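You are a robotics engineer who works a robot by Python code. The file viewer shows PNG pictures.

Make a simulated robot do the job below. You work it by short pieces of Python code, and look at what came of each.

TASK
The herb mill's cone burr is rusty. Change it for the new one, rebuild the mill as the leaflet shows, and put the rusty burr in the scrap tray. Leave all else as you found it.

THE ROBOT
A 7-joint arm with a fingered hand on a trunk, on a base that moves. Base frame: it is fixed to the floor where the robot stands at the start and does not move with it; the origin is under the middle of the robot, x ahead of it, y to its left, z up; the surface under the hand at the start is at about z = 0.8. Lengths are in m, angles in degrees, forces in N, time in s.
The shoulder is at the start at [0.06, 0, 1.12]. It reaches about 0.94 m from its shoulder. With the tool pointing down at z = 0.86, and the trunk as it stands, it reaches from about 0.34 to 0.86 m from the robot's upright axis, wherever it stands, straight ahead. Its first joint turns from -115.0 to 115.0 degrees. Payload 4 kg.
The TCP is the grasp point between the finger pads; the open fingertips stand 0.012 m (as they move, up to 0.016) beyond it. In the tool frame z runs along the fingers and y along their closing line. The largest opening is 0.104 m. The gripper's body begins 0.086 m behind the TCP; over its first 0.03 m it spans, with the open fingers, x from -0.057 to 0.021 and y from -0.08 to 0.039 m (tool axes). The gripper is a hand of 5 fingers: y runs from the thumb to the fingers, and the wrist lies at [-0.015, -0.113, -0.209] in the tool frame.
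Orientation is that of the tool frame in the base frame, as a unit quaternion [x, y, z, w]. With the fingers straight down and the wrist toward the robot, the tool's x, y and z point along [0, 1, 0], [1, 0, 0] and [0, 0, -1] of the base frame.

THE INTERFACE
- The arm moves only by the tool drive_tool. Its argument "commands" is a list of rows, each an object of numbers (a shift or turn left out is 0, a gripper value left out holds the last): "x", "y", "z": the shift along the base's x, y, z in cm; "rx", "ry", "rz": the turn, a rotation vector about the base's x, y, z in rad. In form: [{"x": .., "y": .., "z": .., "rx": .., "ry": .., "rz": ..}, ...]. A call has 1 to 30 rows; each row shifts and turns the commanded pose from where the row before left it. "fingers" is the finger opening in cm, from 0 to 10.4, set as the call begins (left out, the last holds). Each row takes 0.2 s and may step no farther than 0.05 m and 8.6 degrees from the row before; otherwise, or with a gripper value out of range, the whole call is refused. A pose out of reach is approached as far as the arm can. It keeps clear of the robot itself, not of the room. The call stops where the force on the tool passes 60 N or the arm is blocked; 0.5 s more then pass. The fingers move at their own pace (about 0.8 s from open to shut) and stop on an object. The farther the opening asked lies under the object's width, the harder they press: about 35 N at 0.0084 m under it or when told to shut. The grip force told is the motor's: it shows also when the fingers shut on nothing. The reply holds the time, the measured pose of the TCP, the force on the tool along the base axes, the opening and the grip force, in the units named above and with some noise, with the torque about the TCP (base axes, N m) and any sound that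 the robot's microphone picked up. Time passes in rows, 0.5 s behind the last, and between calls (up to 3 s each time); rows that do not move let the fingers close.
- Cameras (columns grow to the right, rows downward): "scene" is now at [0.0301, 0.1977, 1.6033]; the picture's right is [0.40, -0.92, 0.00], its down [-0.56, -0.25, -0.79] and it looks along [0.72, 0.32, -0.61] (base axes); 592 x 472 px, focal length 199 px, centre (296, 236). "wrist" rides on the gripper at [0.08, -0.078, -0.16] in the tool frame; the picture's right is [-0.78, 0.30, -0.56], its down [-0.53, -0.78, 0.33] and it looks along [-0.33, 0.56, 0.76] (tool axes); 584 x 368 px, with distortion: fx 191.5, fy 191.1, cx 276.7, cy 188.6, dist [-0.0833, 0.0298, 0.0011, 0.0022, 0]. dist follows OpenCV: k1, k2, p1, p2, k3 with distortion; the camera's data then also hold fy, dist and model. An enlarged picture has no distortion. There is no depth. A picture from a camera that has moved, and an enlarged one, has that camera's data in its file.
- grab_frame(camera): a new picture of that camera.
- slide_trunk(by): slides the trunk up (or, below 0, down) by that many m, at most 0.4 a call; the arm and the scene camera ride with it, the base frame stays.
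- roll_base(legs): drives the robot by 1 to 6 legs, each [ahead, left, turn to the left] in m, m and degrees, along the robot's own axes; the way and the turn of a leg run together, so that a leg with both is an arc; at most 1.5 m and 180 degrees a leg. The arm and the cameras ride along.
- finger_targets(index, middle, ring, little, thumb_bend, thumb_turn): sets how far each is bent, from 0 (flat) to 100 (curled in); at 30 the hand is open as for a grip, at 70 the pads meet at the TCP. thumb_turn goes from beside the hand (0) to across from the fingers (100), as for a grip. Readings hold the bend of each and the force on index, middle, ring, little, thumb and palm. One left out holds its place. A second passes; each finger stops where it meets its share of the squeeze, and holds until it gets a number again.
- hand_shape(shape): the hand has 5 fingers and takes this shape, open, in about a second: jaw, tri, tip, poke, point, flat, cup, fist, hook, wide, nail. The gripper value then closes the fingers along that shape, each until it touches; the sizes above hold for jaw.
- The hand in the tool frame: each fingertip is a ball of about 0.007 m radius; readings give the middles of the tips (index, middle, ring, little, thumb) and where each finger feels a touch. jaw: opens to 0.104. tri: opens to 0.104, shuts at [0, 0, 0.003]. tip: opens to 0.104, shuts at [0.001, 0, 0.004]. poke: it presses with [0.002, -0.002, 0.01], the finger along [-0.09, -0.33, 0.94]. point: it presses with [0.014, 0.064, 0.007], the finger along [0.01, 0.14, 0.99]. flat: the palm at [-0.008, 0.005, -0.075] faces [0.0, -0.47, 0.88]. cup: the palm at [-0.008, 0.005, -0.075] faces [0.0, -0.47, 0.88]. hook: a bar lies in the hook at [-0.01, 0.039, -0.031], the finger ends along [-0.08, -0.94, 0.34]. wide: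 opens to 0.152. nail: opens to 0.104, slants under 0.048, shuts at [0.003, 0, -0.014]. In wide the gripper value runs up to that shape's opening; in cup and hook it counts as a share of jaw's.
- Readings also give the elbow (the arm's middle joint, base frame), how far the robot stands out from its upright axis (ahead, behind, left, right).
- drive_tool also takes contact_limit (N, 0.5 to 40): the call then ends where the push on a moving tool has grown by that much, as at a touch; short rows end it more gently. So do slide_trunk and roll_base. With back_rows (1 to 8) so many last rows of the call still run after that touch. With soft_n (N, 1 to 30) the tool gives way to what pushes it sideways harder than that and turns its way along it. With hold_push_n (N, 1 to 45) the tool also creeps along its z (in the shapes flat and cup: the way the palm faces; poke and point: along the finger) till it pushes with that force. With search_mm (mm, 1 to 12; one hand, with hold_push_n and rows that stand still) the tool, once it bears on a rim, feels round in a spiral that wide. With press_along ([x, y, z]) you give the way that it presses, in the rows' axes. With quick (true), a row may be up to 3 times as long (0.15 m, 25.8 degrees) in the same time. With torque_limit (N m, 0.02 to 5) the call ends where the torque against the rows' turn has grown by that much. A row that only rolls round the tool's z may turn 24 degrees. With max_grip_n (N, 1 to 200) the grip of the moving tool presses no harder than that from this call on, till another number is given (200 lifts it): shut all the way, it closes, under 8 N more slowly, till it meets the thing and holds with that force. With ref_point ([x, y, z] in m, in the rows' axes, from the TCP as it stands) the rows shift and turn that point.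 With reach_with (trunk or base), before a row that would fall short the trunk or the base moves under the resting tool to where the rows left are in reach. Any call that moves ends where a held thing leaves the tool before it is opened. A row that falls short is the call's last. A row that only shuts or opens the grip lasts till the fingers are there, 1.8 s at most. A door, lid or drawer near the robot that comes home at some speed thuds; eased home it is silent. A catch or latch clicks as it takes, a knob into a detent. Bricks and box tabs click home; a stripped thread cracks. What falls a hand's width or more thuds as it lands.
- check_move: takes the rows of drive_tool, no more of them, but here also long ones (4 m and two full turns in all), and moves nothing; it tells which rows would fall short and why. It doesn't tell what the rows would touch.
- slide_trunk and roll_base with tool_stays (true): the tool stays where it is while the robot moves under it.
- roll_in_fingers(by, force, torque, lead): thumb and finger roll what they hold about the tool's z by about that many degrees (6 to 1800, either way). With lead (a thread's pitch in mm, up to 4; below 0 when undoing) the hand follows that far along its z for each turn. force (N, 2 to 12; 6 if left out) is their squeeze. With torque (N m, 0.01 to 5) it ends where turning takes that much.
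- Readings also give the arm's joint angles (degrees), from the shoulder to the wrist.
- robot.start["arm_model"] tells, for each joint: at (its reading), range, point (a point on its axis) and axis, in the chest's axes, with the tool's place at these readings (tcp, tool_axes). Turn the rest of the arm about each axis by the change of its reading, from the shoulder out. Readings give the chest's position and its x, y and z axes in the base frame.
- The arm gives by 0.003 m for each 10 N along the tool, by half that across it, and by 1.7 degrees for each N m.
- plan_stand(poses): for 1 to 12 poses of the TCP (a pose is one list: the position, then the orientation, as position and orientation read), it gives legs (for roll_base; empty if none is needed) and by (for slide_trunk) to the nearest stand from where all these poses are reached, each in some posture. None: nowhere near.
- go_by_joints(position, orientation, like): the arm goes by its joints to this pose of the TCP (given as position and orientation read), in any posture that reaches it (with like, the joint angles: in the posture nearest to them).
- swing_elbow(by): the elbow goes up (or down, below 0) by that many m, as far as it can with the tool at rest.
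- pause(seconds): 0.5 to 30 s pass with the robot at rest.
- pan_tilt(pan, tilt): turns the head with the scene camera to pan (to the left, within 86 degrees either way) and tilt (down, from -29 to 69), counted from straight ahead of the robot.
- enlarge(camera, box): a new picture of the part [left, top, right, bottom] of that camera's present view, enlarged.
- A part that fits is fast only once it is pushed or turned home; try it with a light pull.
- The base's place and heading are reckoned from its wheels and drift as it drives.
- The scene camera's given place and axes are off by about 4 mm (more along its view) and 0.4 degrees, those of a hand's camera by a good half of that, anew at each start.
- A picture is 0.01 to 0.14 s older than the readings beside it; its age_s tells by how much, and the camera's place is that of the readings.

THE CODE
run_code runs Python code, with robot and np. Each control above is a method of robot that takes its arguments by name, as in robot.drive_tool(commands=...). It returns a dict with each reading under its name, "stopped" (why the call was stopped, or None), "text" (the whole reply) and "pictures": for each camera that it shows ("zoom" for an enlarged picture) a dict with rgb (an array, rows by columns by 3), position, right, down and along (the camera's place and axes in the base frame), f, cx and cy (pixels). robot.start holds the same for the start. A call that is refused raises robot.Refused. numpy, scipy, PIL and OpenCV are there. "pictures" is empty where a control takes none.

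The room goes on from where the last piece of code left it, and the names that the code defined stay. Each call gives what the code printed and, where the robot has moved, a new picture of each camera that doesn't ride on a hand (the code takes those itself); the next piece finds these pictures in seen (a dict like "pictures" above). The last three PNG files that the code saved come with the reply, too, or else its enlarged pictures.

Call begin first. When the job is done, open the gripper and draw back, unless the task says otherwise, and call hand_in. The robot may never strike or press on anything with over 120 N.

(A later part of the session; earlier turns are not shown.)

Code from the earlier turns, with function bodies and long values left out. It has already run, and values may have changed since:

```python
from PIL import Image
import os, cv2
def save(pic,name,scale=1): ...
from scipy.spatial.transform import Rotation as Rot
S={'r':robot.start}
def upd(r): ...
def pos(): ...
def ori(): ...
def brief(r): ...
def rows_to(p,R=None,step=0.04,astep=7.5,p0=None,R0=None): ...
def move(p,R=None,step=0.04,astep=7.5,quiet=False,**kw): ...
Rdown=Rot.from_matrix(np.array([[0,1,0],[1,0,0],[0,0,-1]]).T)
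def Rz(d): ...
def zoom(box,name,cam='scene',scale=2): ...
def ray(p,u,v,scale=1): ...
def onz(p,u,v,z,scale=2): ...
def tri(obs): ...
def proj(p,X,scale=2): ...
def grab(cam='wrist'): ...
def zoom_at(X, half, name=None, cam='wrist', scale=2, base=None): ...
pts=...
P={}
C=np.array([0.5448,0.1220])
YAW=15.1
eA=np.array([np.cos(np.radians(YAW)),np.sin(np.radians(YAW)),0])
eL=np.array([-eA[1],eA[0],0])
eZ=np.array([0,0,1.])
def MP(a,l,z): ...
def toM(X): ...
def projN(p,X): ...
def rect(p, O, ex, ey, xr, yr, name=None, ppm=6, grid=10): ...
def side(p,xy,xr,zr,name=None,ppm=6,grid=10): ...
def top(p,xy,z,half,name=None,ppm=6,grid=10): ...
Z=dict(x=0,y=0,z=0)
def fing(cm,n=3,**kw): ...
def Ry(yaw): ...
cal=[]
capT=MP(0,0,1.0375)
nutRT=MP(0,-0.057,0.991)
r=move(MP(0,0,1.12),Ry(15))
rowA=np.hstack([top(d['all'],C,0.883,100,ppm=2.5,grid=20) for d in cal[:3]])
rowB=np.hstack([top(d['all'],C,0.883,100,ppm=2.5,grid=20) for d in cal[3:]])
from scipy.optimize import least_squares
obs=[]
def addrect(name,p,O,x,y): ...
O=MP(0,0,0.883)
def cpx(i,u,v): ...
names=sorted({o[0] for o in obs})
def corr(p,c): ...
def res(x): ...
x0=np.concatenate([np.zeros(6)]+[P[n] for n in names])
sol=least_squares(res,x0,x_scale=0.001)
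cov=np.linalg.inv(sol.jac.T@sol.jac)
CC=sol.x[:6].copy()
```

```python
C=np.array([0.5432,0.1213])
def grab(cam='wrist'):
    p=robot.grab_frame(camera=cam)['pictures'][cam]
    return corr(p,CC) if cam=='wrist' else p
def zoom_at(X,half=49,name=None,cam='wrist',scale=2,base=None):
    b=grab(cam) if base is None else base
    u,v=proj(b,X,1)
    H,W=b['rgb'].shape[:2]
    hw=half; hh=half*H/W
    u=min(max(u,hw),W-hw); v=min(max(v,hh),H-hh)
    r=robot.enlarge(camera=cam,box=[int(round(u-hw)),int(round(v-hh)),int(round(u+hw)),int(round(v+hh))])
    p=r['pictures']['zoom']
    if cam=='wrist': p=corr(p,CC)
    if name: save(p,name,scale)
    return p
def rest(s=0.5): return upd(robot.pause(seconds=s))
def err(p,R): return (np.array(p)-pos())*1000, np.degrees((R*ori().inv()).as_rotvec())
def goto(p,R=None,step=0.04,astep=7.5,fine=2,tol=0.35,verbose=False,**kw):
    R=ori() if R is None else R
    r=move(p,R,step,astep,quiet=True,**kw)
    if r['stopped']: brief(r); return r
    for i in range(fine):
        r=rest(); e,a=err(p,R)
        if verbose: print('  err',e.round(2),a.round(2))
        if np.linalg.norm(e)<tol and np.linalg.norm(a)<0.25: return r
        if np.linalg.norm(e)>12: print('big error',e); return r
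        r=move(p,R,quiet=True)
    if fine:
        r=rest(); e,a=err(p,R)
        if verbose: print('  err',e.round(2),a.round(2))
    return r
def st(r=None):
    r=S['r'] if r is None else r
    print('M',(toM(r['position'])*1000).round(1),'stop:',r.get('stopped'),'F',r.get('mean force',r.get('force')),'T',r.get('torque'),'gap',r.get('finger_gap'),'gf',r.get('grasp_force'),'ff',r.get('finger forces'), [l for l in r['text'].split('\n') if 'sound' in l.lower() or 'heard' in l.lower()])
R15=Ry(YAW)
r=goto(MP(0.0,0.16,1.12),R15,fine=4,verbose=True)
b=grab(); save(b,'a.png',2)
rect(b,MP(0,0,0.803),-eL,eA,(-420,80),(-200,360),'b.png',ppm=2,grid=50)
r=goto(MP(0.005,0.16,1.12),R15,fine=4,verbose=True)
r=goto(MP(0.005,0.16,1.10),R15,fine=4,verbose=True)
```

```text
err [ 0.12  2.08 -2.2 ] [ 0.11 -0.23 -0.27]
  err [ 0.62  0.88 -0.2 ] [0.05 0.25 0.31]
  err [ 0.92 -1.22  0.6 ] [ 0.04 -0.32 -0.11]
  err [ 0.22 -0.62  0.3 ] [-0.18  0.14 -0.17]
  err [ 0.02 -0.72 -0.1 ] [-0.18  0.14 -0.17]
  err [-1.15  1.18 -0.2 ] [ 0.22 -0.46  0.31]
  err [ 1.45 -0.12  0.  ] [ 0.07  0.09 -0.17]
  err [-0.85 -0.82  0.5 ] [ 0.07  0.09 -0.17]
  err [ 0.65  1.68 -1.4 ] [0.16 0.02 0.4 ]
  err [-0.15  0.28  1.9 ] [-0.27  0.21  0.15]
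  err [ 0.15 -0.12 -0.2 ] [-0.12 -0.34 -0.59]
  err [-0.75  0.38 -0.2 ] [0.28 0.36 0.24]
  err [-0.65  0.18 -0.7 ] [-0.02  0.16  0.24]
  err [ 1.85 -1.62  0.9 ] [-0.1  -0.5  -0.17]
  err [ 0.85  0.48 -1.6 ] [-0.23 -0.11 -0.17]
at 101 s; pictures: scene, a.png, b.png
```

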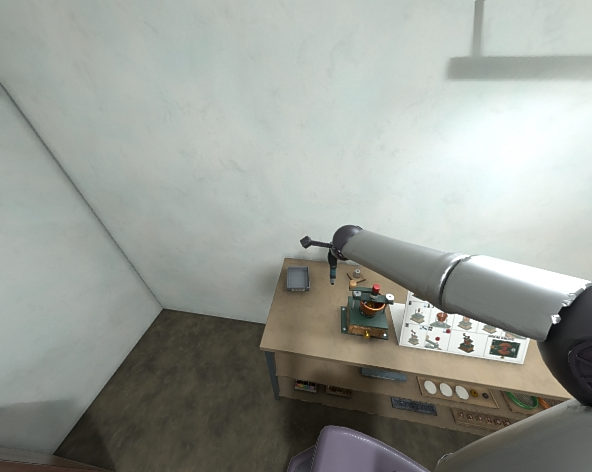

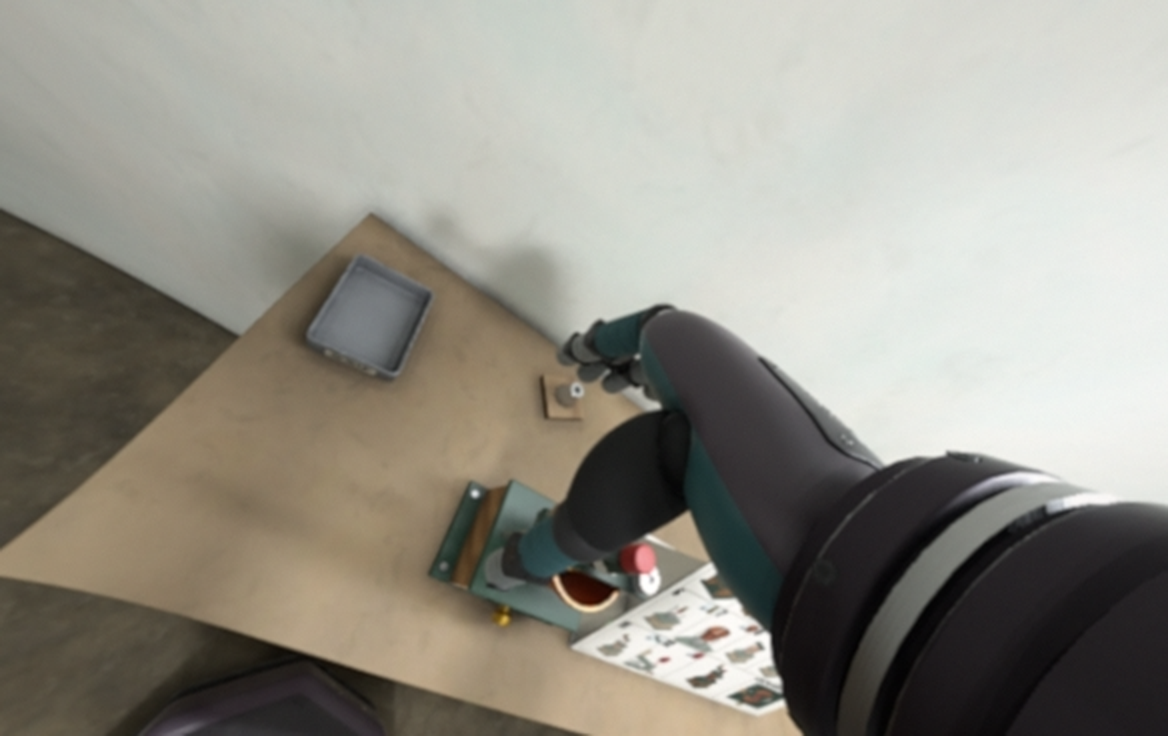

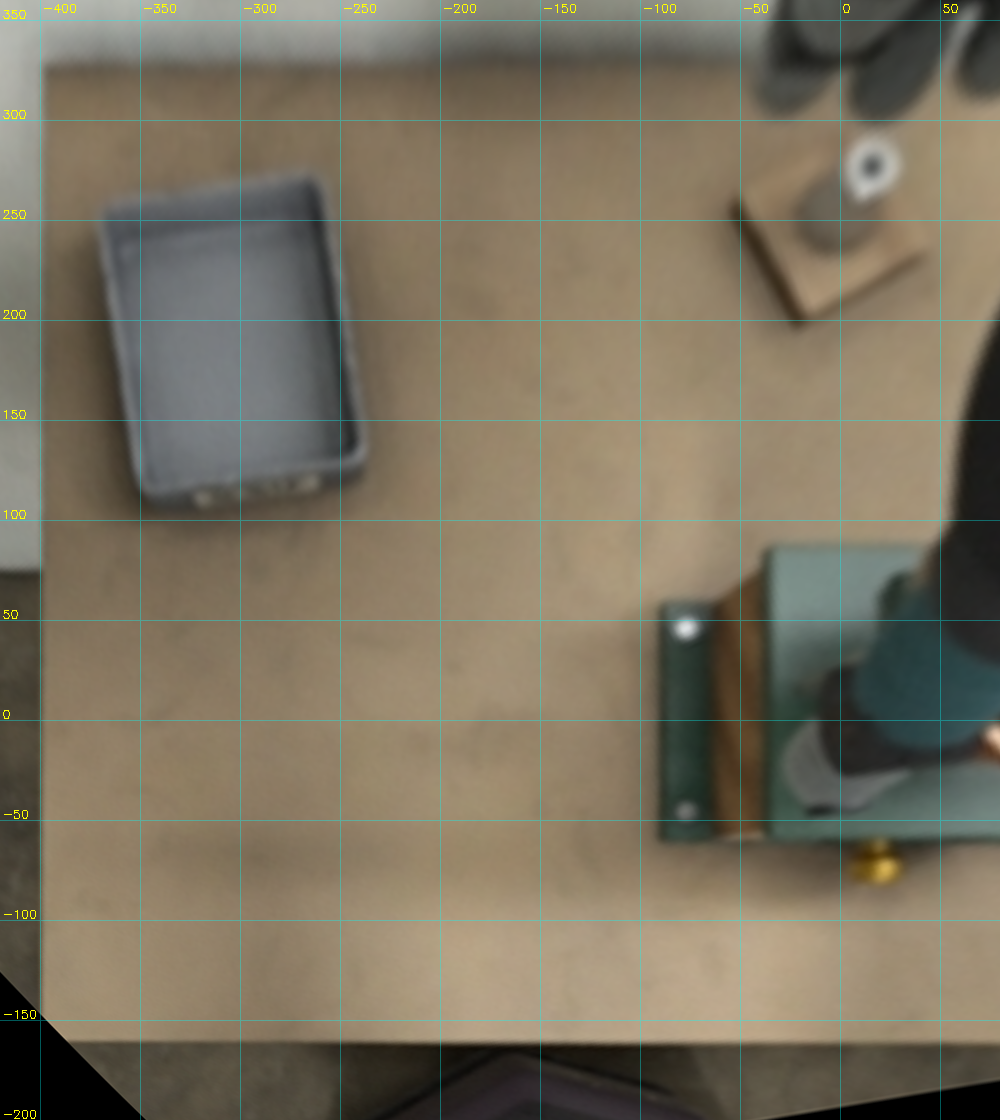

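```python
def drv(rows,**kw): return upd(robot.drive_tool(commands=rows,**kw))
p0=pos();R0=ori()
def show(t):
    print(t,((pos()-p0)*1000).round(2),np.degrees((ori()*R0.inv()).as_rotvec()).round(2),S['r']['joint angles'])
for i in range(2):
    drv([Z]*2); show('zero')
for i in range(6):
    drv([dict(x=0.05)]); show('x+.5')
for i in range(6):
    drv([dict(x=-0.05)]); show('x-.5')
for i in range(3):
    drv([dict(z=-0.2)]*5); show('z-10')
for i in range(3):
    drv([dict(z=0.2)]*5); show('z+10')
rest(2); show('rest')
```

```text
zero [ 0.   0.  -0.1] [0. 0. 0.] [1.3, 17.5, 42.2, 101.1, -42.5, 36.3, 49.2]
zero [ 0.   0.  -0.1] [0. 0. 0.] [1.3, 17.5, 42.2, 101.1, -42.5, 36.3, 49.2]
x+.5 [ 0.   0.  -0.1] [0. 0. 0.] [1.3, 17.5, 42.2, 101.1, -42.5, 36.3, 49.2]
x+.5 [ 0.4  0.6 -0.8] [0. 0. 0.] [1.2, 17.7, 42.1, 100.9, -42.7, 36.3, 49.3]
x+.5 [ 0.5  0.6 -0.5] [0. 0. 0.] [1.2, 17.7, 42.1, 100.9, -42.6, 36.3, 49.2]
x+.5 [ 3.2  0.2 -0.4] [0. 0. 0.] [1.2, 17.8, 42.1, 100.7, -42.6, 36.4, 49.2]
x+.5 [ 4.8  0.8 -0.7] [0. 0. 0.] [1.3, 17.9, 42.1, 100.5, -42.5, 36.5, 48.9]
x+.5 [ 4.9  0.8 -1. ] [0. 0. 0.] [1.2, 17.9, 42.0, 100.5, -42.6, 36.4, 49.0]
x-.5 [ 4.8  0.8 -1.2] [0. 0. 0.] [1.2, 17.9, 42.0, 100.5, -42.6, 36.4, 49.0]
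x-.5 [3.4 1.  0. ] [0. 0. 0.] [1.3, 17.8, 42.1, 100.7, -42.5, 36.3, 49.0]
x-.5 [ 3.6  0.3 -0.4] [0. 0. 0.] [1.1, 17.8, 42.0, 100.7, -42.6, 36.3, 49.2]
x-.5 [ 1.8 -0.1  0.4] [0. 0. 0.] [1.2, 17.6, 42.1, 100.8, -42.5, 36.3, 49.1]
x-.5 [ 1.8 -0.2  0.3] [0. 0. 0.] [1.2, 17.6, 42.1, 100.9, -42.5, 36.3, 49.1]
x-.5 [ 1.8 -0.2  0.3] [0. 0. 0.] [1.2, 17.6, 42.1, 100.9, -42.5, 36.3, 49.1]
z-10 [ 1.6 -1.5 -9.8] [0. 0. 0.] [0.3, 18.1, 41.1, 101.9, -44.0, 35.1, 50.8]
z-10 [  2.2   1.9 -20.8] [0. 0. 0.] [-1.0, 19.0, 39.8, 102.6, -46.0, 33.9, 52.9]
z-10 [  2.   -0.3 -32.4] [0. 0. 0.] [-2.0, 19.8, 38.5, 103.4, -47.8, 32.6, 54.7]
z+10 [  0.6   0.5 -22. ] [0. 0. 0.] [-1.2, 18.9, 39.5, 102.7, -45.9, 33.7, 52.9]
z+10 [  2.1   0.6 -10.5] [0. 0. 0.] [-0.2, 18.2, 40.4, 101.7, -43.9, 34.9, 50.7]
z+10 [ 1.9  0.3 -0.9] [0. 0. 0.] [0.7, 17.4, 41.3, 100.9, -42.0, 36.1, 48.8]
rest [ 1.9  0.4 -1. ] [0. 0. 0.] [0.6, 17.4, 41.3, 100.9, -42.0, 36.1, 48.8]
at 120 s; pictures: scene
```

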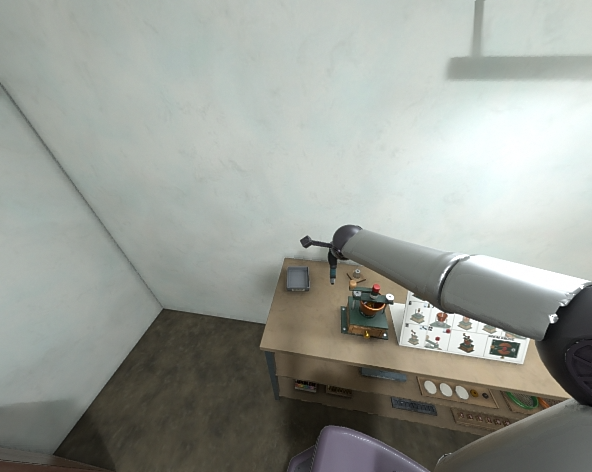

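```python
r=move(MP(-0.03,0.05,1.11),R15)
refX=MP(0,0,1.039)
def feat():
    z=zoom_at(refX,49); im=top(z,refX,refX[2],22,ppm=10,grid=0).astype(float)
    m=(im[...,0]>1.6*im[...,1])&(im[...,0]>1.5*im[...,2])&(im[...,0]>90)&(im[...,2]>0.75*im[...,1])
    ys,xs=np.nonzero(m); return z,np.array([220-ys.mean(),220-xs.mean()])/10
z0,f0=feat(); p0=pos(); cum=np.zeros(3)
for d in [(0,0,0),(0.5,0,0),(0.5,0,0),(0.5,0,0),(0.5,0,0),(0.5,0,0),(0.5,0,0),(-1,0,0),(-1,0,0),(-1,0,0),(0,1,0),(0,1,0),(0,-1,0),(0,-1,0),(0,0,5),(0,0,-5)]:
    drv([dict(x=d[0]/10,y=d[1]/10,z=d[2]/10)]); rest(); cum+=d
    z,f=feat(); df=f-f0; dfb=df[0]*eA+df[1]*eL
    dc=(z['position']-z0['position'])*1000
    print('cmd',cum,'read',((pos()-p0)*1000).round(2),'cam',dc.round(2),'apparent shift',dfb[:2].round(2),'-> true',(dc-dfb)[:2].round(2),S['r']['orientation'],z['along'].round(4))
```

```text
stop: None pos [0.5015, 0.1609, 1.1093] q [0.61, 0.793, -0.003, 0.003] F [-0.9, -0.4, -0.6] T [0.01, -0.02, -0.01] gap 0.0957 gf 0.1 ff [0.1, 0.1, 0.0, 0.0, 0.0, 0.1]
cmd [0. 0. 0.] read [ 0.  -0.1 -0.1] cam [ 0.1 -0.1 -0.1] apparent shift [-0.54  0.35] -> true [ 0.64 -0.45] [0.61, 0.793, -0.003, 0.003] [ 0.6224 -0.1887 -0.7596]
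cmd [0.5 0.  0. ] read [-0.8 -1.   1. ] cam [ 0.4  2.4 -0.5] apparent shift [-1.06  2.3 ] -> true [1.46 0.1 ] [0.61, 0.793, -0.003, 0.003] [ 0.6234 -0.188  -0.7589]
cmd [1. 0. 0.] read [-0.8 -1.   1. ] cam [ 0.3  2.4 -0.5] apparent shift [-0.86  2.09] -> true [1.16 0.31] [0.61, 0.793, -0.003, 0.003] [ 0.6235 -0.188  -0.7589]
cmd [1.5 0.  0. ] read [ 0.7 -1.  -0.8] cam [ 2.6 -0.1 -0. ] apparent shift [-2.52  0.78] -> true [ 5.12 -0.88] [0.61, 0.793, -0.003, 0.003] [ 0.6212 -0.1869 -0.761 ]
cmd [2. 0. 0.] read [ 0.7 -1.  -0.8] cam [ 2.6 -0.1 -0. ] apparent shift [-0.38 -0.31] -> true [2.98 0.21] [0.61, 0.793, -0.003, 0.003] [ 0.6212 -0.1869 -0.761 ]
cmd [2.5 0.  0. ] read [ 2.5 -1.8  0.9] cam [3.1 3.1 0.8] apparent shift [-3.34  3.87] -> true [ 6.44 -0.77] [0.61, 0.793, -0.003, 0.003] [ 0.6221 -0.1876 -0.7601]
cmd [3. 0. 0.] read [ 2.5 -1.8  0.9] cam [3.1 3.2 0.8] apparent shift [-1.49  3.01] -> true [4.59 0.19] [0.61, 0.793, -0.003, 0.003] [ 0.6222 -0.1877 -0.76  ]
cmd [2. 0. 0.] read [1.5 1.  0.8] cam [2.2 2.7 0.5] apparent shift [-0.65  1.95] -> true [2.85 0.75] [0.61, 0.793, -0.003, 0.003] [ 0.6224 -0.1872 -0.7599]
cmd [1. 0. 0.] read [ 0.9 -0.7  0. ] cam [ 0.9  3.2 -0.3] apparent shift [-1.36  1.74] -> true [2.26 1.46] [0.61, 0.793, -0.003, 0.003] [ 0.6221 -0.1894 -0.7596]
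cmd [0. 0. 0.] read [-0.9  1.   1.3] cam [ 0.5  3.6 -0.8] apparent shift [-3.22  3.87] -> true [ 3.72 -0.27] [0.61, 0.793, -0.003, 0.003] [ 0.6222 -0.1874 -0.7601]
cmd [0. 1. 0.] read [-0.8  1.5  1.2] cam [ 1.6  2.9 -0.3] apparent shift [-0.02  1.7 ] -> true [1.62 1.2 ] [0.61, 0.793, -0.003, 0.003] [ 0.624  -0.1874 -0.7586]
cmd [0. 2. 0.] read [-0.1  2.8  0.8] cam [1.3 5.8 1.7] apparent shift [-0.77  2.43] -> true [2.07 3.37] [0.61, 0.793, -0.003, 0.003] [ 0.6228 -0.1877 -0.7595]
cmd [0. 1. 0.] read [-0.4  1.1  0.2] cam [1.5 4.6 1.1] apparent shift [-0.34  1.72] -> true [1.84 2.88] [0.61, 0.793, -0.003, 0.003] [ 0.6221 -0.1887 -0.7598]
cmd [0. 0. 0.] read [-0.3  0.8  0.6] cam [1.3 2.9 1.5] apparent shift [0.39 1.05] -> true [0.91 1.85] [0.61, 0.793, -0.003, 0.003] [ 0.6228 -0.1891 -0.7592]
cmd [0. 0. 5.] read [0.6 0.6 7.1] cam [1.1 3.1 5.4] apparent shift [-1.1  1.8] -> true [2.2 1.3] [0.61, 0.793, -0.003, 0.003] [ 0.6221 -0.1876 -0.7601]
cmd [0. 0. 0.] read [-0.6  0.9 -0.6] cam [0.1 2.  0.6] apparent shift [-0.52  0.33] -> true [0.61 1.66] [0.61, 0.793, -0.003, 0.003] [ 0.6231 -0.1874 -0.7593]
at 141 s; pictures: scene, 227_zoom.png, 231_zoom.png, 235_zoom.png
```

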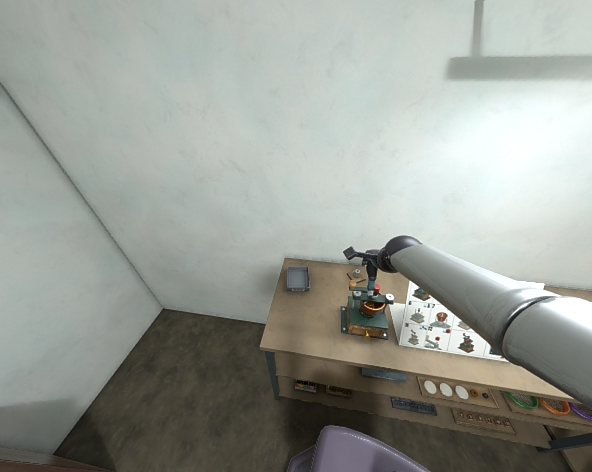

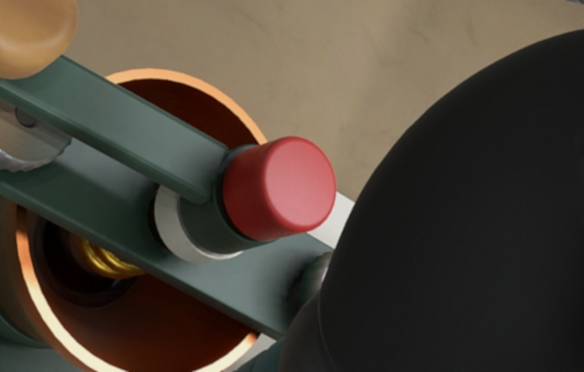

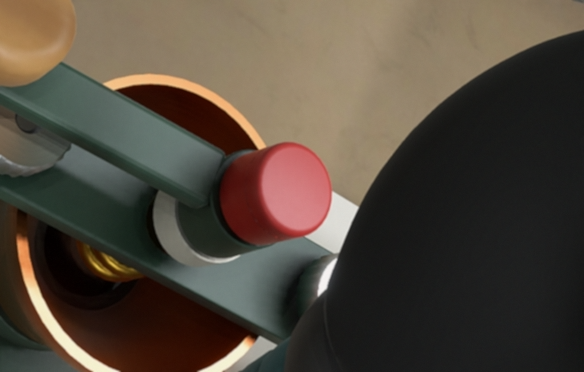

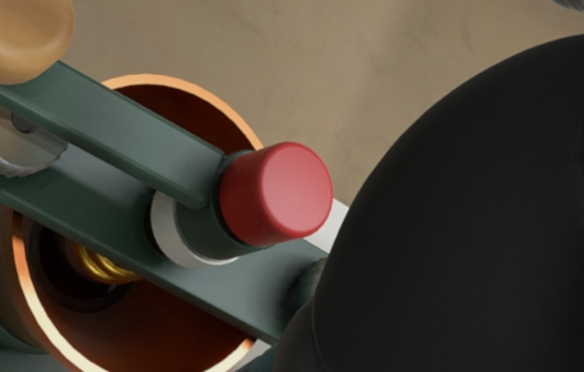

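```python
b=grab(); u,v=proj(b,refX,1); box=[int(u-49),int(v-31),int(u+49),int(v+31)]
def zbox(box):
    return corr(robot.enlarge(camera='wrist',box=box)['pictures']['zoom'],CC)
z0=zbox(box)
def capc(z):
    q=dict(z0); q['rgb']=z['rgb']
    im=top(q,refX,refX[2],22,ppm=10,grid=0).astype(float)
    m=((im[...,0]>1.25*im[...,1])&(im[...,2]>0.85*im[...,1])&(im[...,0]>60)).astype('uint8')
    n,lab,stt,cen=cv2.connectedComponentsWithStats(cv2.morphologyEx(m,cv2.MORPH_OPEN,np.ones((7,7))))
    k=1+np.argmax(stt[1:,4]); return np.array([220-cen[k][1],220-cen[k][0]])/10
f0=capc(z0); cum=np.zeros(3); p0=pos()
for d in [(0,0,0),(0.5,0,0),(0.5,0,0),(0.5,0,0),(0.5,0,0),(0.5,0,0),(0.5,0,0),(-1,0,0),(-1,0,0),(-1,0,0),(0,1,0),(0,1,0),(0,-1,0),(0,-1,0),(0,0,5),(0,0,-5),(0,0,40),(0,0,-40)]:
    drv([dict(x=d[0]/10,y=d[1]/10,z=d[2]/10)]); rest(); cum+=d
    df=capc(zbox(box))-f0; dfb=df[0]*eA+df[1]*eL
    print('cmd',cum,'read',((pos()-p0)*1000).round(2),'seen',(-dfb)[:2].round(2))
Image.new('RGB',(8,8)).save('a.png')
```

```text
cmd [0. 0. 0.] read [0.  0.  0.1] seen [ 0.   -0.01]
cmd [0.5 0.  0. ] read [0.  0.  0.1] seen [-0.08 -0.  ]
cmd [1. 0. 0.] read [ 0.3 -1.   0.9] seen [0.54 0.02]
cmd [1.5 0.  0. ] read [ 3.  -0.6  1.1] seen [1.84 0.07]
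cmd [2. 0. 0.] read [ 3.  -0.6  1.2] seen [ 1.82 -0.02]
cmd [2.5 0.  0. ] read [ 3.  -0.6  1.2] seen [1.79 0.08]
cmd [3. 0. 0.] read [3.7 0.3 2.1] seen [3.16 0.05]
cmd [2. 0. 0.] read [2.7 0.3 0.3] seen [2.26 0.12]
cmd [1. 0. 0.] read [1.5 0.4 1.5] seen [ 1.63 -0.21]
cmd [0. 0. 0.] read [ 0.6 -0.1  2.6] seen [ 0.8  -0.05]
cmd [0. 1. 0.] read [0.6 0.4 2.5] seen [0.78 0.56]
cmd [0. 2. 0.] read [0.6 2.1 1.4] seen [0.49 2.05]
cmd [0. 1. 0.] read [-0.4  0.7  2.2] seen [0.04 0.98]
cmd [0. 0. 0.] read [ 1.5 -0.3  0.9] seen [ 0.6  -0.39]
cmd [0. 0. 5.] read [0.1 0.4 5.5] seen [ 2.76 -2.4 ]
cmd [0. 0. 0.] read [ 0.2 -0.4  2.6] seen [ 0.83 -0.97]
cmd [ 0.  0. 40.] read [ 0.8  0.2 41.3] seen [ 18.1  -13.06]
cmd [0. 0. 0.] read [-0.9 -0.5  1. ] seen [-0.15 -0.62]
at 162 s; pictures: scene, a.png
```

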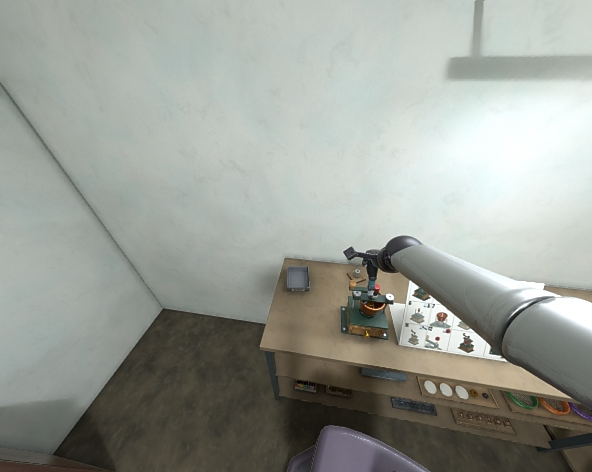

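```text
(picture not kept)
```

```python
E=dict(p=pos().copy(),R=ori(),P=1.0)   # estimate of commanded pose, P in mm^2
def fuse(r,moved):
    if moved>0.0015:
        K=E['P']/(E['P']+0.6); E['p']=E['p']+K*(np.array(r['position'])-E['p']); E['P']=(1-K)*E['P']
def resync(r=None):
    r=S['r'] if r is None else r
    E['p']=np.array(r['position']); E['P']=1.0
    Rm=Rot.from_quat(r['orientation'])
    if np.degrees((Rm*E['R'].inv()).magnitude())>0.8: E['R']=Rm
def drv(rows,free=True,**kw):
    r=upd(robot.drive_tool(commands=rows,**kw))
    d=np.zeros(3)
    for w in rows:
        d+=np.array([w.get('x',0),w.get('y',0),w.get('z',0)])/100
        E['R']=Rot.from_rotvec([w.get('rx',0),w.get('ry',0),w.get('rz',0)])*E['R']
    E['p']=E['p']+d; E['P']+=0.01+0.5*np.linalg.norm(d)
    if r['stopped'] or 'hold_push_n' in kw or 'soft_n' in kw or 'ref_point' in kw: resync(r)
    elif np.linalg.norm(np.array(r['position'])-E['p'])>0.004:
        print('  (estimate off by',((np.array(r['position'])-E['p'])*1000).round(1),')'); 
        if free: resync(r)
    elif free: fuse(r,np.linalg.norm(d))
    return r
def go(p,R=None,step=0.04,astep=7.5,say=True,**kw):
    rows=rows_to(p,R,step,astep,p0=E['p'],R0=E['R'])
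    for i in range(0,len(rows),30):
        r=drv(rows[i:i+30],**kw)
        if r['stopped']: break
    if say or r['stopped']: st(r)
    return r
def st(r=None):
    r=S['r'] if r is None else r
    known=('clock','position','orientation','force','mean force','torque','finger_gap','grasp_force','shape','bend','finger forces','fingertips','joint','elbow','trunk','robot x','stands','chest','head')
    extra=[l for l in r['text'].split('\n') if not l.startswith(known)]
    print('est',(toM(E['p'])*1000).round(1),'read',(toM(r['position'])*1000).round(1),'F',r.get('mean force',r.get('force')),'T',r.get('torque'),'gap',r.get('finger_gap'),'gf',r.get('grasp_force'),'ff',r.get('finger forces'),extra)
def fing(cm,n=3,**kw): return drv([Z]*n,fingers=cm,**kw)
rng=np.random.default_rng(0); smp=[]
base=MP(0,0,1.12)
for i in range(24):
    go(base+rng.uniform(-0.01,0.01,3),Ry(YAW+rng.uniform(-4,4)),say=False)
    p=robot.grab_frame(camera='wrist')['pictures']['wrist']
    A=Rot.from_matrix(np.array([p['right'],p['down'],p['along']]).T)
    smp.append((A,np.array(p['position']),pos(),ori(),E['p'].copy(),E['R']))
tc=np.array([A.inv().apply(c-p) for A,c,p,R,_,_ in smp]); print(tc.mean(0),tc.std(0))
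Rtc=Rot.concatenate([R.inv()*A for A,c,p,R,_,_ in smp]).mean(); print(Rtc.as_matrix().T)
print('cam in tool',Rtc.apply(tc.mean(0)))
dd=np.array([np.degrees((A*Rtc.inv()*Rc.inv()).as_rotvec()) for A,c,p,R,_,Rc in smp]); print('R from cam vs cmd',dd.mean(0),dd.std(0))
dd2=np.array([np.degrees((R*Rc.inv()).as_rotvec()) for A,c,p,R,_,Rc in smp]); print('R read vs cmd',dd2.mean(0),dd2.std(0))
print('read-est',np.std([p-pe for A,c,p,R,pe,Rc in smp[6:]],0),E['P'])
```

```text
[ 0.003  -0.0362 -0.192 ] [0.0009 0.0008 0.0007]
[[-0.7763  0.296  -0.5565]
 [-0.5347 -0.7768  0.3326]
 [-0.3339  0.5558  0.7614]]
cam in tool [ 0.0811 -0.0777 -0.1598]
R from cam vs cmd [ 0.1328 -0.2273 -0.135 ] [0.1428 0.1469 0.1416]
R read vs cmd [ 0.1323 -0.227  -0.135 ] [0.1367 0.1547 0.1485]
read-est [0.0007 0.0006 0.0007] 0.08608691202859417
at 182 s; pictures: scene
```

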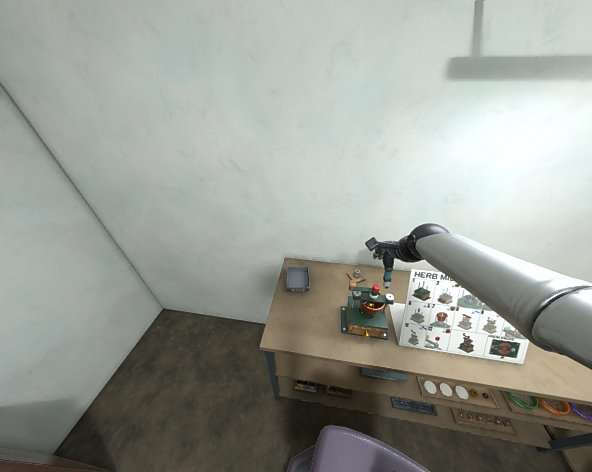

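```python
E['R']=Rot.from_rotvec(np.radians(dd2.mean(0)))*E['R']
TC=tc.mean(0)
def fixcam(p):
    A=np.array([p['right'],p['down'],p['along']]).T
    q=dict(p); a=np.array(p['position']); b=pos()+A@TC; c=E['p']+A@TC
    w=1/(E['P']+0.2) if np.linalg.norm(E['p']-pos())<0.0025 and E['P']<0.6 else 0
    q['position']=(a/0.4+b/0.4+c*w)/(2/0.4+w)
    q=corr(q,CC); q['tcp']=q['position']-A@CC[:3]-A@TC; q['Rtool']=Rot.from_matrix(A)*Rtc.inv()
    return q
def grab(cam='wrist'):
    p=robot.grab_frame(camera=cam)['pictures'][cam]
    return fixcam(p) if cam=='wrist' else p
def zoom_at(X,half=49,name=None,cam='wrist',scale=2,base=None):
    b=grab(cam) if base is None else base
    u,v=proj(b,X,1)
    H,W=b['rgb'].shape[:2]
    hw=half; hh=half*H/W
    u=min(max(u,hw),W-hw); v=min(max(v,hh),H-hh)
    r=robot.enlarge(camera=cam,box=[int(round(u-hw)),int(round(v-hh)),int(round(u+hw)),int(round(v+hh))])
    p=r['pictures']['zoom']
    if cam=='wrist': p=fixcam(p)
    if name: save(p,name,scale)
    return p
def look(X=None,hw=60,hs=50):
    X=E['p'] if X is None else X
    w=zoom_at(X,hw,'a.png'); s=zoom_at(X,hs,'b.png',cam='scene'); return w,s
def shape(s): return upd(robot.hand_shape(shape=s))
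def tipsM():
    return [(toM(E['p']+E['R'].apply(t))*1000).round(1).tolist() for t in S['r']['fingertips']]
shape('tri'); fing(4.2)
go(MP(-0.001,0,1.075),R15)
go(MP(-0.001,0,1.035),R15,step=0.01,contact_limit=4)
rest(); print(tipsM())
w,s=look()
```

```text
est [  -1.     0.3 1074.8] read [  -1.1    1.5 1074. ] F [0.2, -0.4, 0.0] T [-0.03, -0.01, -0.03] gap 0.0409 gf 0.0 ff [0.0, 0.0, 0.0, 0.0, 0.0, 0.0] []
est [  -1.2   -0.1 1035.3] read [  -2.1   -0.7 1036.7] F [-0.5, -0.5, 0.3] T [0.02, 0.01, 0.0] gap 0.0409 gf 0.0 ff [0.0, 0.0, 0.1, 0.0, 0.1, 0.0] []
[[27.5, 8.8, 1031.4], [26.6, -8.7, 1031.6], [-8.3, -23.6, 1089.4], [-10.0, -36.2, 1097.5], [-29.8, 0.1, 1031.8]]
at 191 s; pictures: scene, a.png, b.png
```

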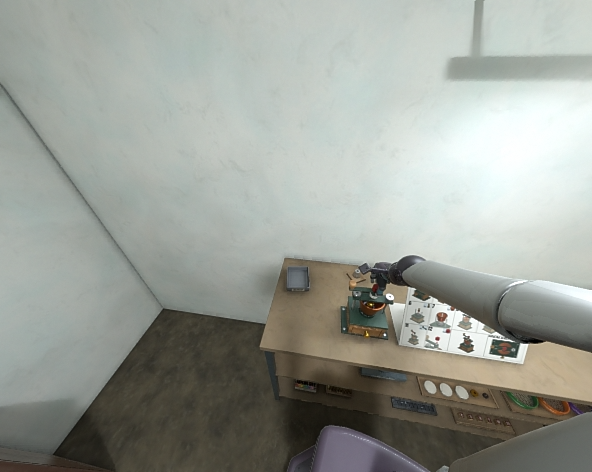

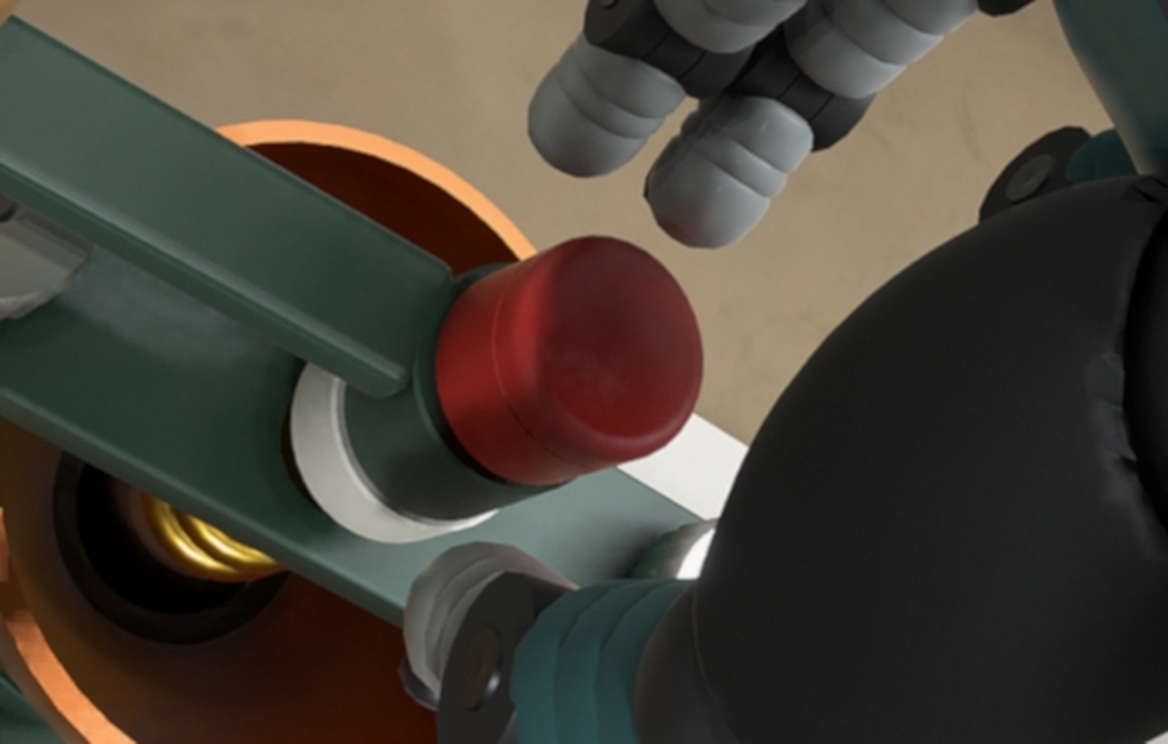

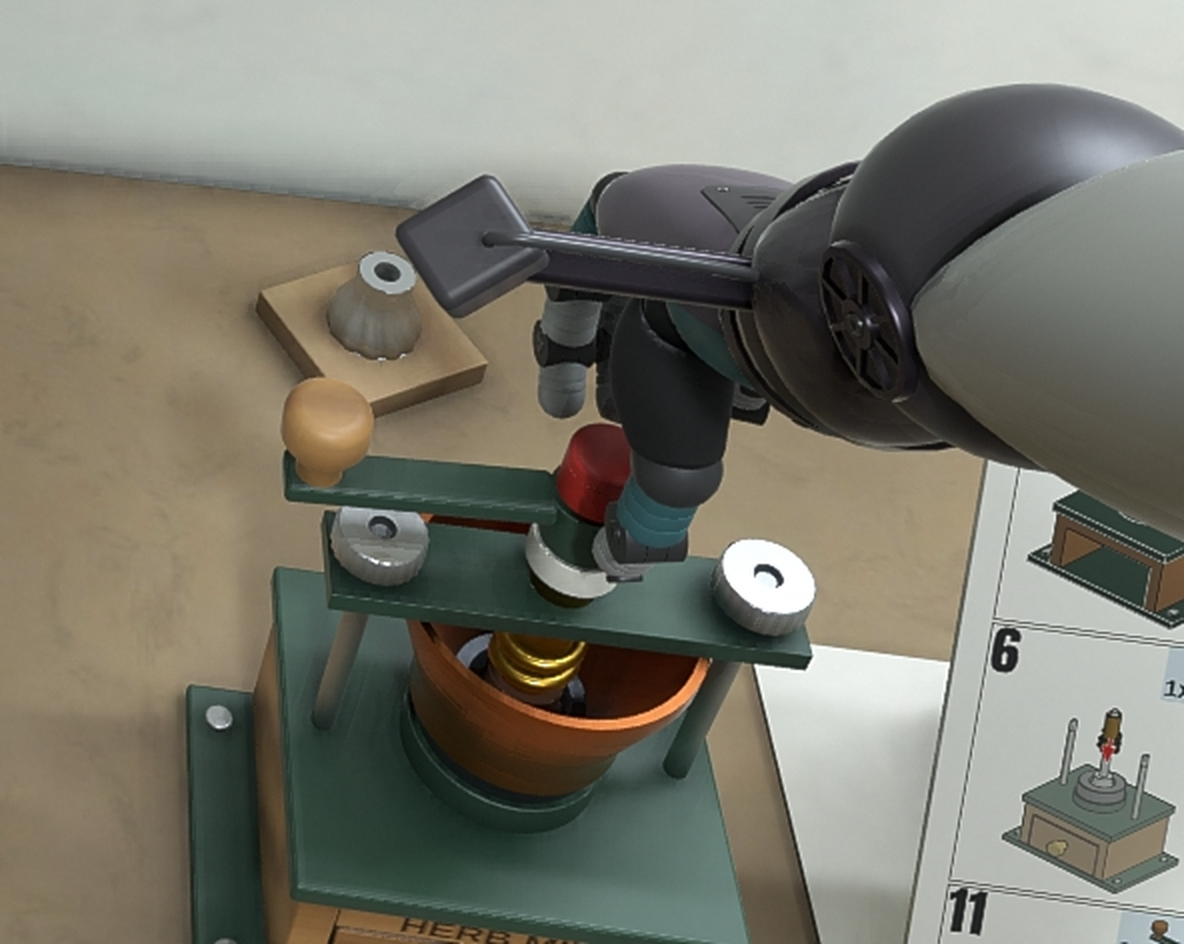

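```python
def overlay(p,name,circles=(),tips=True,scale=2):
    im=np.array(Image.fromarray(p['rgb']).resize((p['rgb'].shape[1]*scale,p['rgb'].shape[0]*scale),Image.LANCZOS))
    for cen,rad,*ax in circles:
        a=np.linspace(0,2*np.pi,48,endpoint=False); e1,e2=(eA,eL) if not ax else ax[0]
        X=np.array(cen)+rad*(np.cos(a)[:,None]*e1+np.sin(a)[:,None]*e2); u,v=projN(p,X)
        for uu,vv in zip(u,v): cv2.circle(im,(int(round((uu+.5)*scale-.5)),int(round((vv+.5)*scale-.5))),1,(0,255,0),-1)
    if tips and 'tcp' in p:
        for t in S['r']['fingertips']:
            X=p['tcp']+p['Rtool'].apply(t); u,v=proj(p,X,scale); dist=(X-p['position'])@p['along']
            cv2.circle(im,(int(u),int(v)),int(0.007*p['f']*scale/dist),(255,255,0),1)
    Image.fromarray(im).save(name)
overlay(w,'c.png',[(MP(0,0,1.0385),0.012),(MP(0,0,1.0225),0.012),(MP(0,0,1.001),0.014)])
r=fing(0,5,max_grip_n=12); st(); r=rest(); st(); print(tipsM()); print(r['text'])
w,s=look()
```

```text
est [  -1.2   -0.1 1035.3] read [  -0.8    1.  1035.3] F [1.37, 0.53, 0.24] T [-0.01, -0.01, 0.0] gap 0.0159 gf 12.0 ff [6.3, 6.4, 0.0, 0.0, 9.7, 0.0] ['touch: [[0.0076, 0.0099, 0.004], [-0.007, 0.0114, 0.0032], -, -, [-0.0008, -0.0109, 0.0023]]']
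est [  -1.2   -0.1 1035.3] read [  -0.8    1.  1035.3] F [3.09, 1.42, -0.34] T [0.03, -0.02, -0.03] gap 0.0159 gf 12.2 ff [6.2, 6.5, 0.1, 0.1, 9.8, 0.1] ['touch: [[0.0065, 0.01, 0.0041], [-0.0068, 0.0109, 0.0039], -, -, [-0.001, -0.0105, 0.0025]]']
[[13.6, 8.3, 1031.4], [13.9, -9.4, 1030.9], [-6.0, -25.2, 1100.4], [-6.4, -37.3, 1105.5], [-17.6, 0.8, 1032.7]]
clock: 193.6
position: [0.5422, 0.1221, 1.0353]
orientation: [0.606, 0.795, 0.002, 0.0]
force: [2.9, 1.6, 0.5]
mean force: [3.09, 1.42, -0.34]
torque: [0.03, -0.02, -0.03]
finger_gap: 0.0159
grasp_force: 12.2
shape: tri
bend: [64.0, 64.0, 100.0, 100.0, 63.0, 100.0]
finger forces: [6.2, 6.5, 0.1, 0.1, 9.8, 0.1]
fingertips: [[0.0084, 0.0148, 0.0039], [-0.0093, 0.0151, 0.0044], [-0.0251, -0.0048, -0.0651], [-0.0372, -0.0052, -0.0702], [0.0009, -0.0164, 0.0026]]
touch: [[0.0065, 0.01, 0.0041], [-0.0068, 0.0109, 0.0039], -, -, [-0.001, -0.0105, 0.0025]]
joint angles: [22.2, 19.1, 38.5, 111.3, -29.7, 17.5, 21.0]
elbow: [0.1679, -0.0446, 1.4503]
trunk travel left (down, up): [-0.7, 0.29]
robot x, y, heading: [0.0007, -0.0011, -0.0]
stands out: [0.599, 0.276, 0.284, 0.276]
chest position: [0.0078, 0.0069, 1.1201]
chest axes: [[1.0, 0.0, -0.0069], [0.0, 1.0, -0.0062], [0.0069, 0.0062, 1.0]]
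head pan, tilt: [23.8, 37.3]
at 194 s; pictures: scene, c.png, a.png, b.png
```

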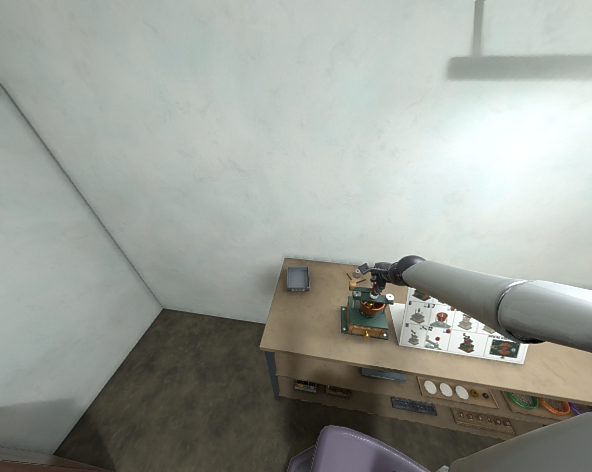

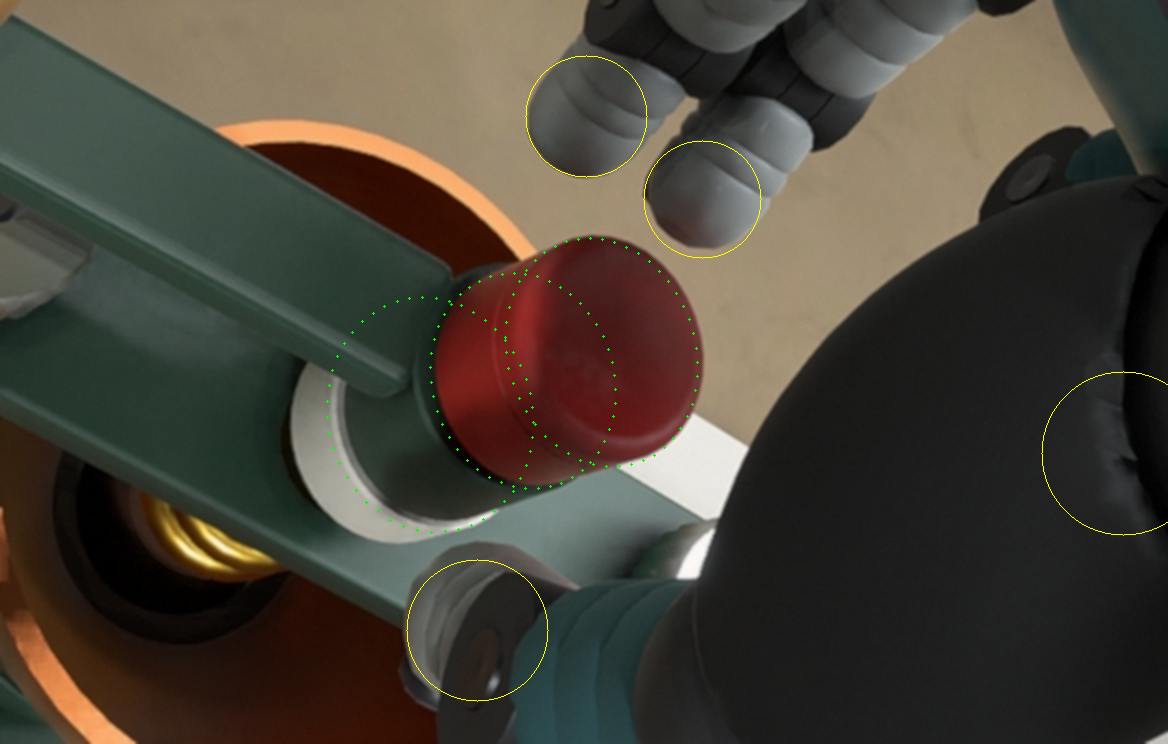

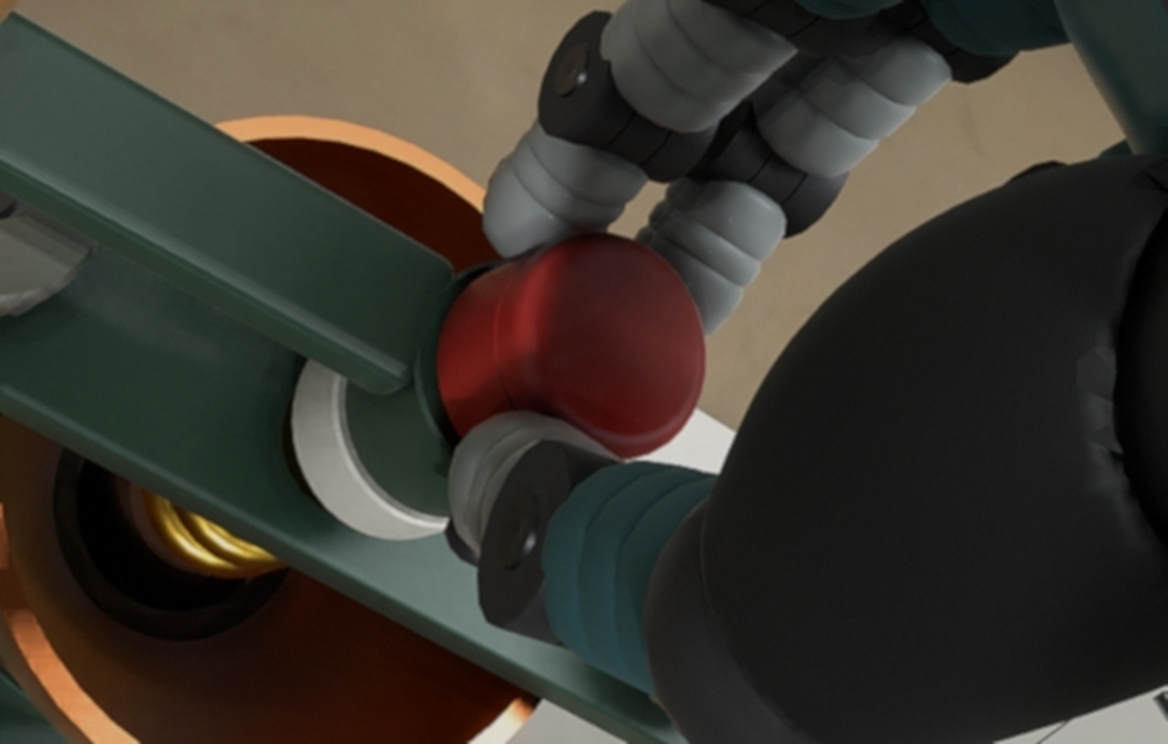

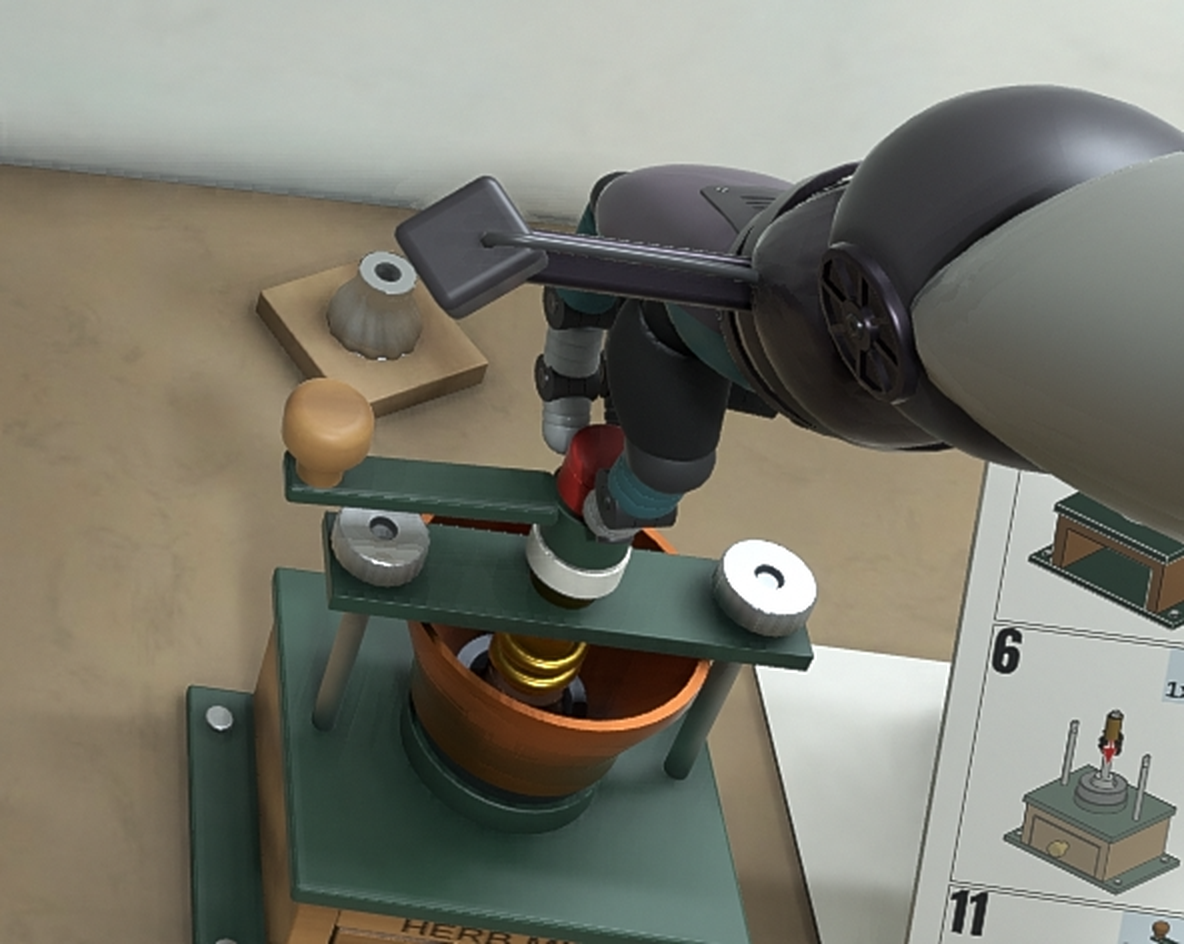

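```python
def dM(a=0,l=0,z=0):
    d=(a*eA+l*eL+z*eZ)/10; return dict(x=d[0],y=d[1],z=d[2])
def FM(r=None):
    r=S['r'] if r is None else r
    f=np.array(r.get('mean force',r['force'])); return np.array([f@eA,f@eL,f[2]])
def stepM(a=0,l=0,z=0,n=1,hold=3,say=True,**kw):
    r=drv([dM(a/n,l/n,z/n)]*n+[Z]*hold,free=False,**kw)
    if say: print('est',(toM(E['p'])*1000).round(1),'read',(toM(r['position'])*1000).round(1),'FM',FM(r).round(1),'T',r['torque'],'gap',r['finger_gap'],'ff',r['finger forces'],r['stopped'] or '',[l for l in r['text'].split('\n') if l.startswith(('sound','heard')) or 'click' in l or 'thud' in l])
    return r
stepM(a=0.7)
for i in range(6):
    r=stepM(z=1)
    if FM()[2]<-7: break
w,s=look()
```

```text
est [  -0.5   -0.1 1035.3] read [  -0.3    1.1 1035.3] FM [1.7 0.3 0.2] T [0.04, -0.02, -0.03] gap 0.0159 ff [4.7, 4.6, 0.0, 0.0, 7.0, 0.1]  []
est [  -0.5   -0.1 1036.3] read [  -0.5    1.  1035.4] FM [ 2.7  0.1 -0.2] T [0.04, 0.0, -0.03] gap 0.0151 ff [6.1, 7.7, 0.0, 0.0, 9.9, 0.1]  []
est [  -0.5   -0.1 1037.3] read [  -0.6    0.9 1035.4] FM [ 3.8  1.3 -0.7] T [0.03, -0.01, -0.05] gap 0.0154 ff [7.3, 8.0, 0.1, 0.0, 9.7, 0.1]  []
est [  -0.5   -0.1 1038.3] read [  -0.6    1.  1035.6] FM [ 3.1  0.6 -2.2] T [0.02, -0.02, -0.05] gap 0.0153 ff [6.7, 8.0, 0.0, 0.0, 9.8, 0.1]  []
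est [  -0.5   -0.1 1039.3] read [  -0.5    0.9 1035.8] FM [ 3.   1.2 -4.4] T [-0.02, 0.03, -0.03] gap 0.0153 ff [7.4, 7.9, 0.0, 0.0, 10.0, 0.0]  []
est [  -0.5   -0.1 1040.3] read [  -0.4    0.9 1039.7] FM [ 1.2  1.8 -0.3] T [0.04, -0.02, -0.02] gap 0.0163 ff [4.5, 4.2, 0.1, 0.1, 7.4, 0.0]  ['heard: pop']
est [  -0.5   -0.1 1041.3] read [   0.5   -0.  1041.2] FM [ 1.7  1.1 -0.7] T [-0.01, 0.01, 0.01] gap 0.0147 ff [4.7, 6.2, 0.0, 0.0, 8.2, 0.0]  []
at 201 s; pictures: scene, a.png, b.png
```

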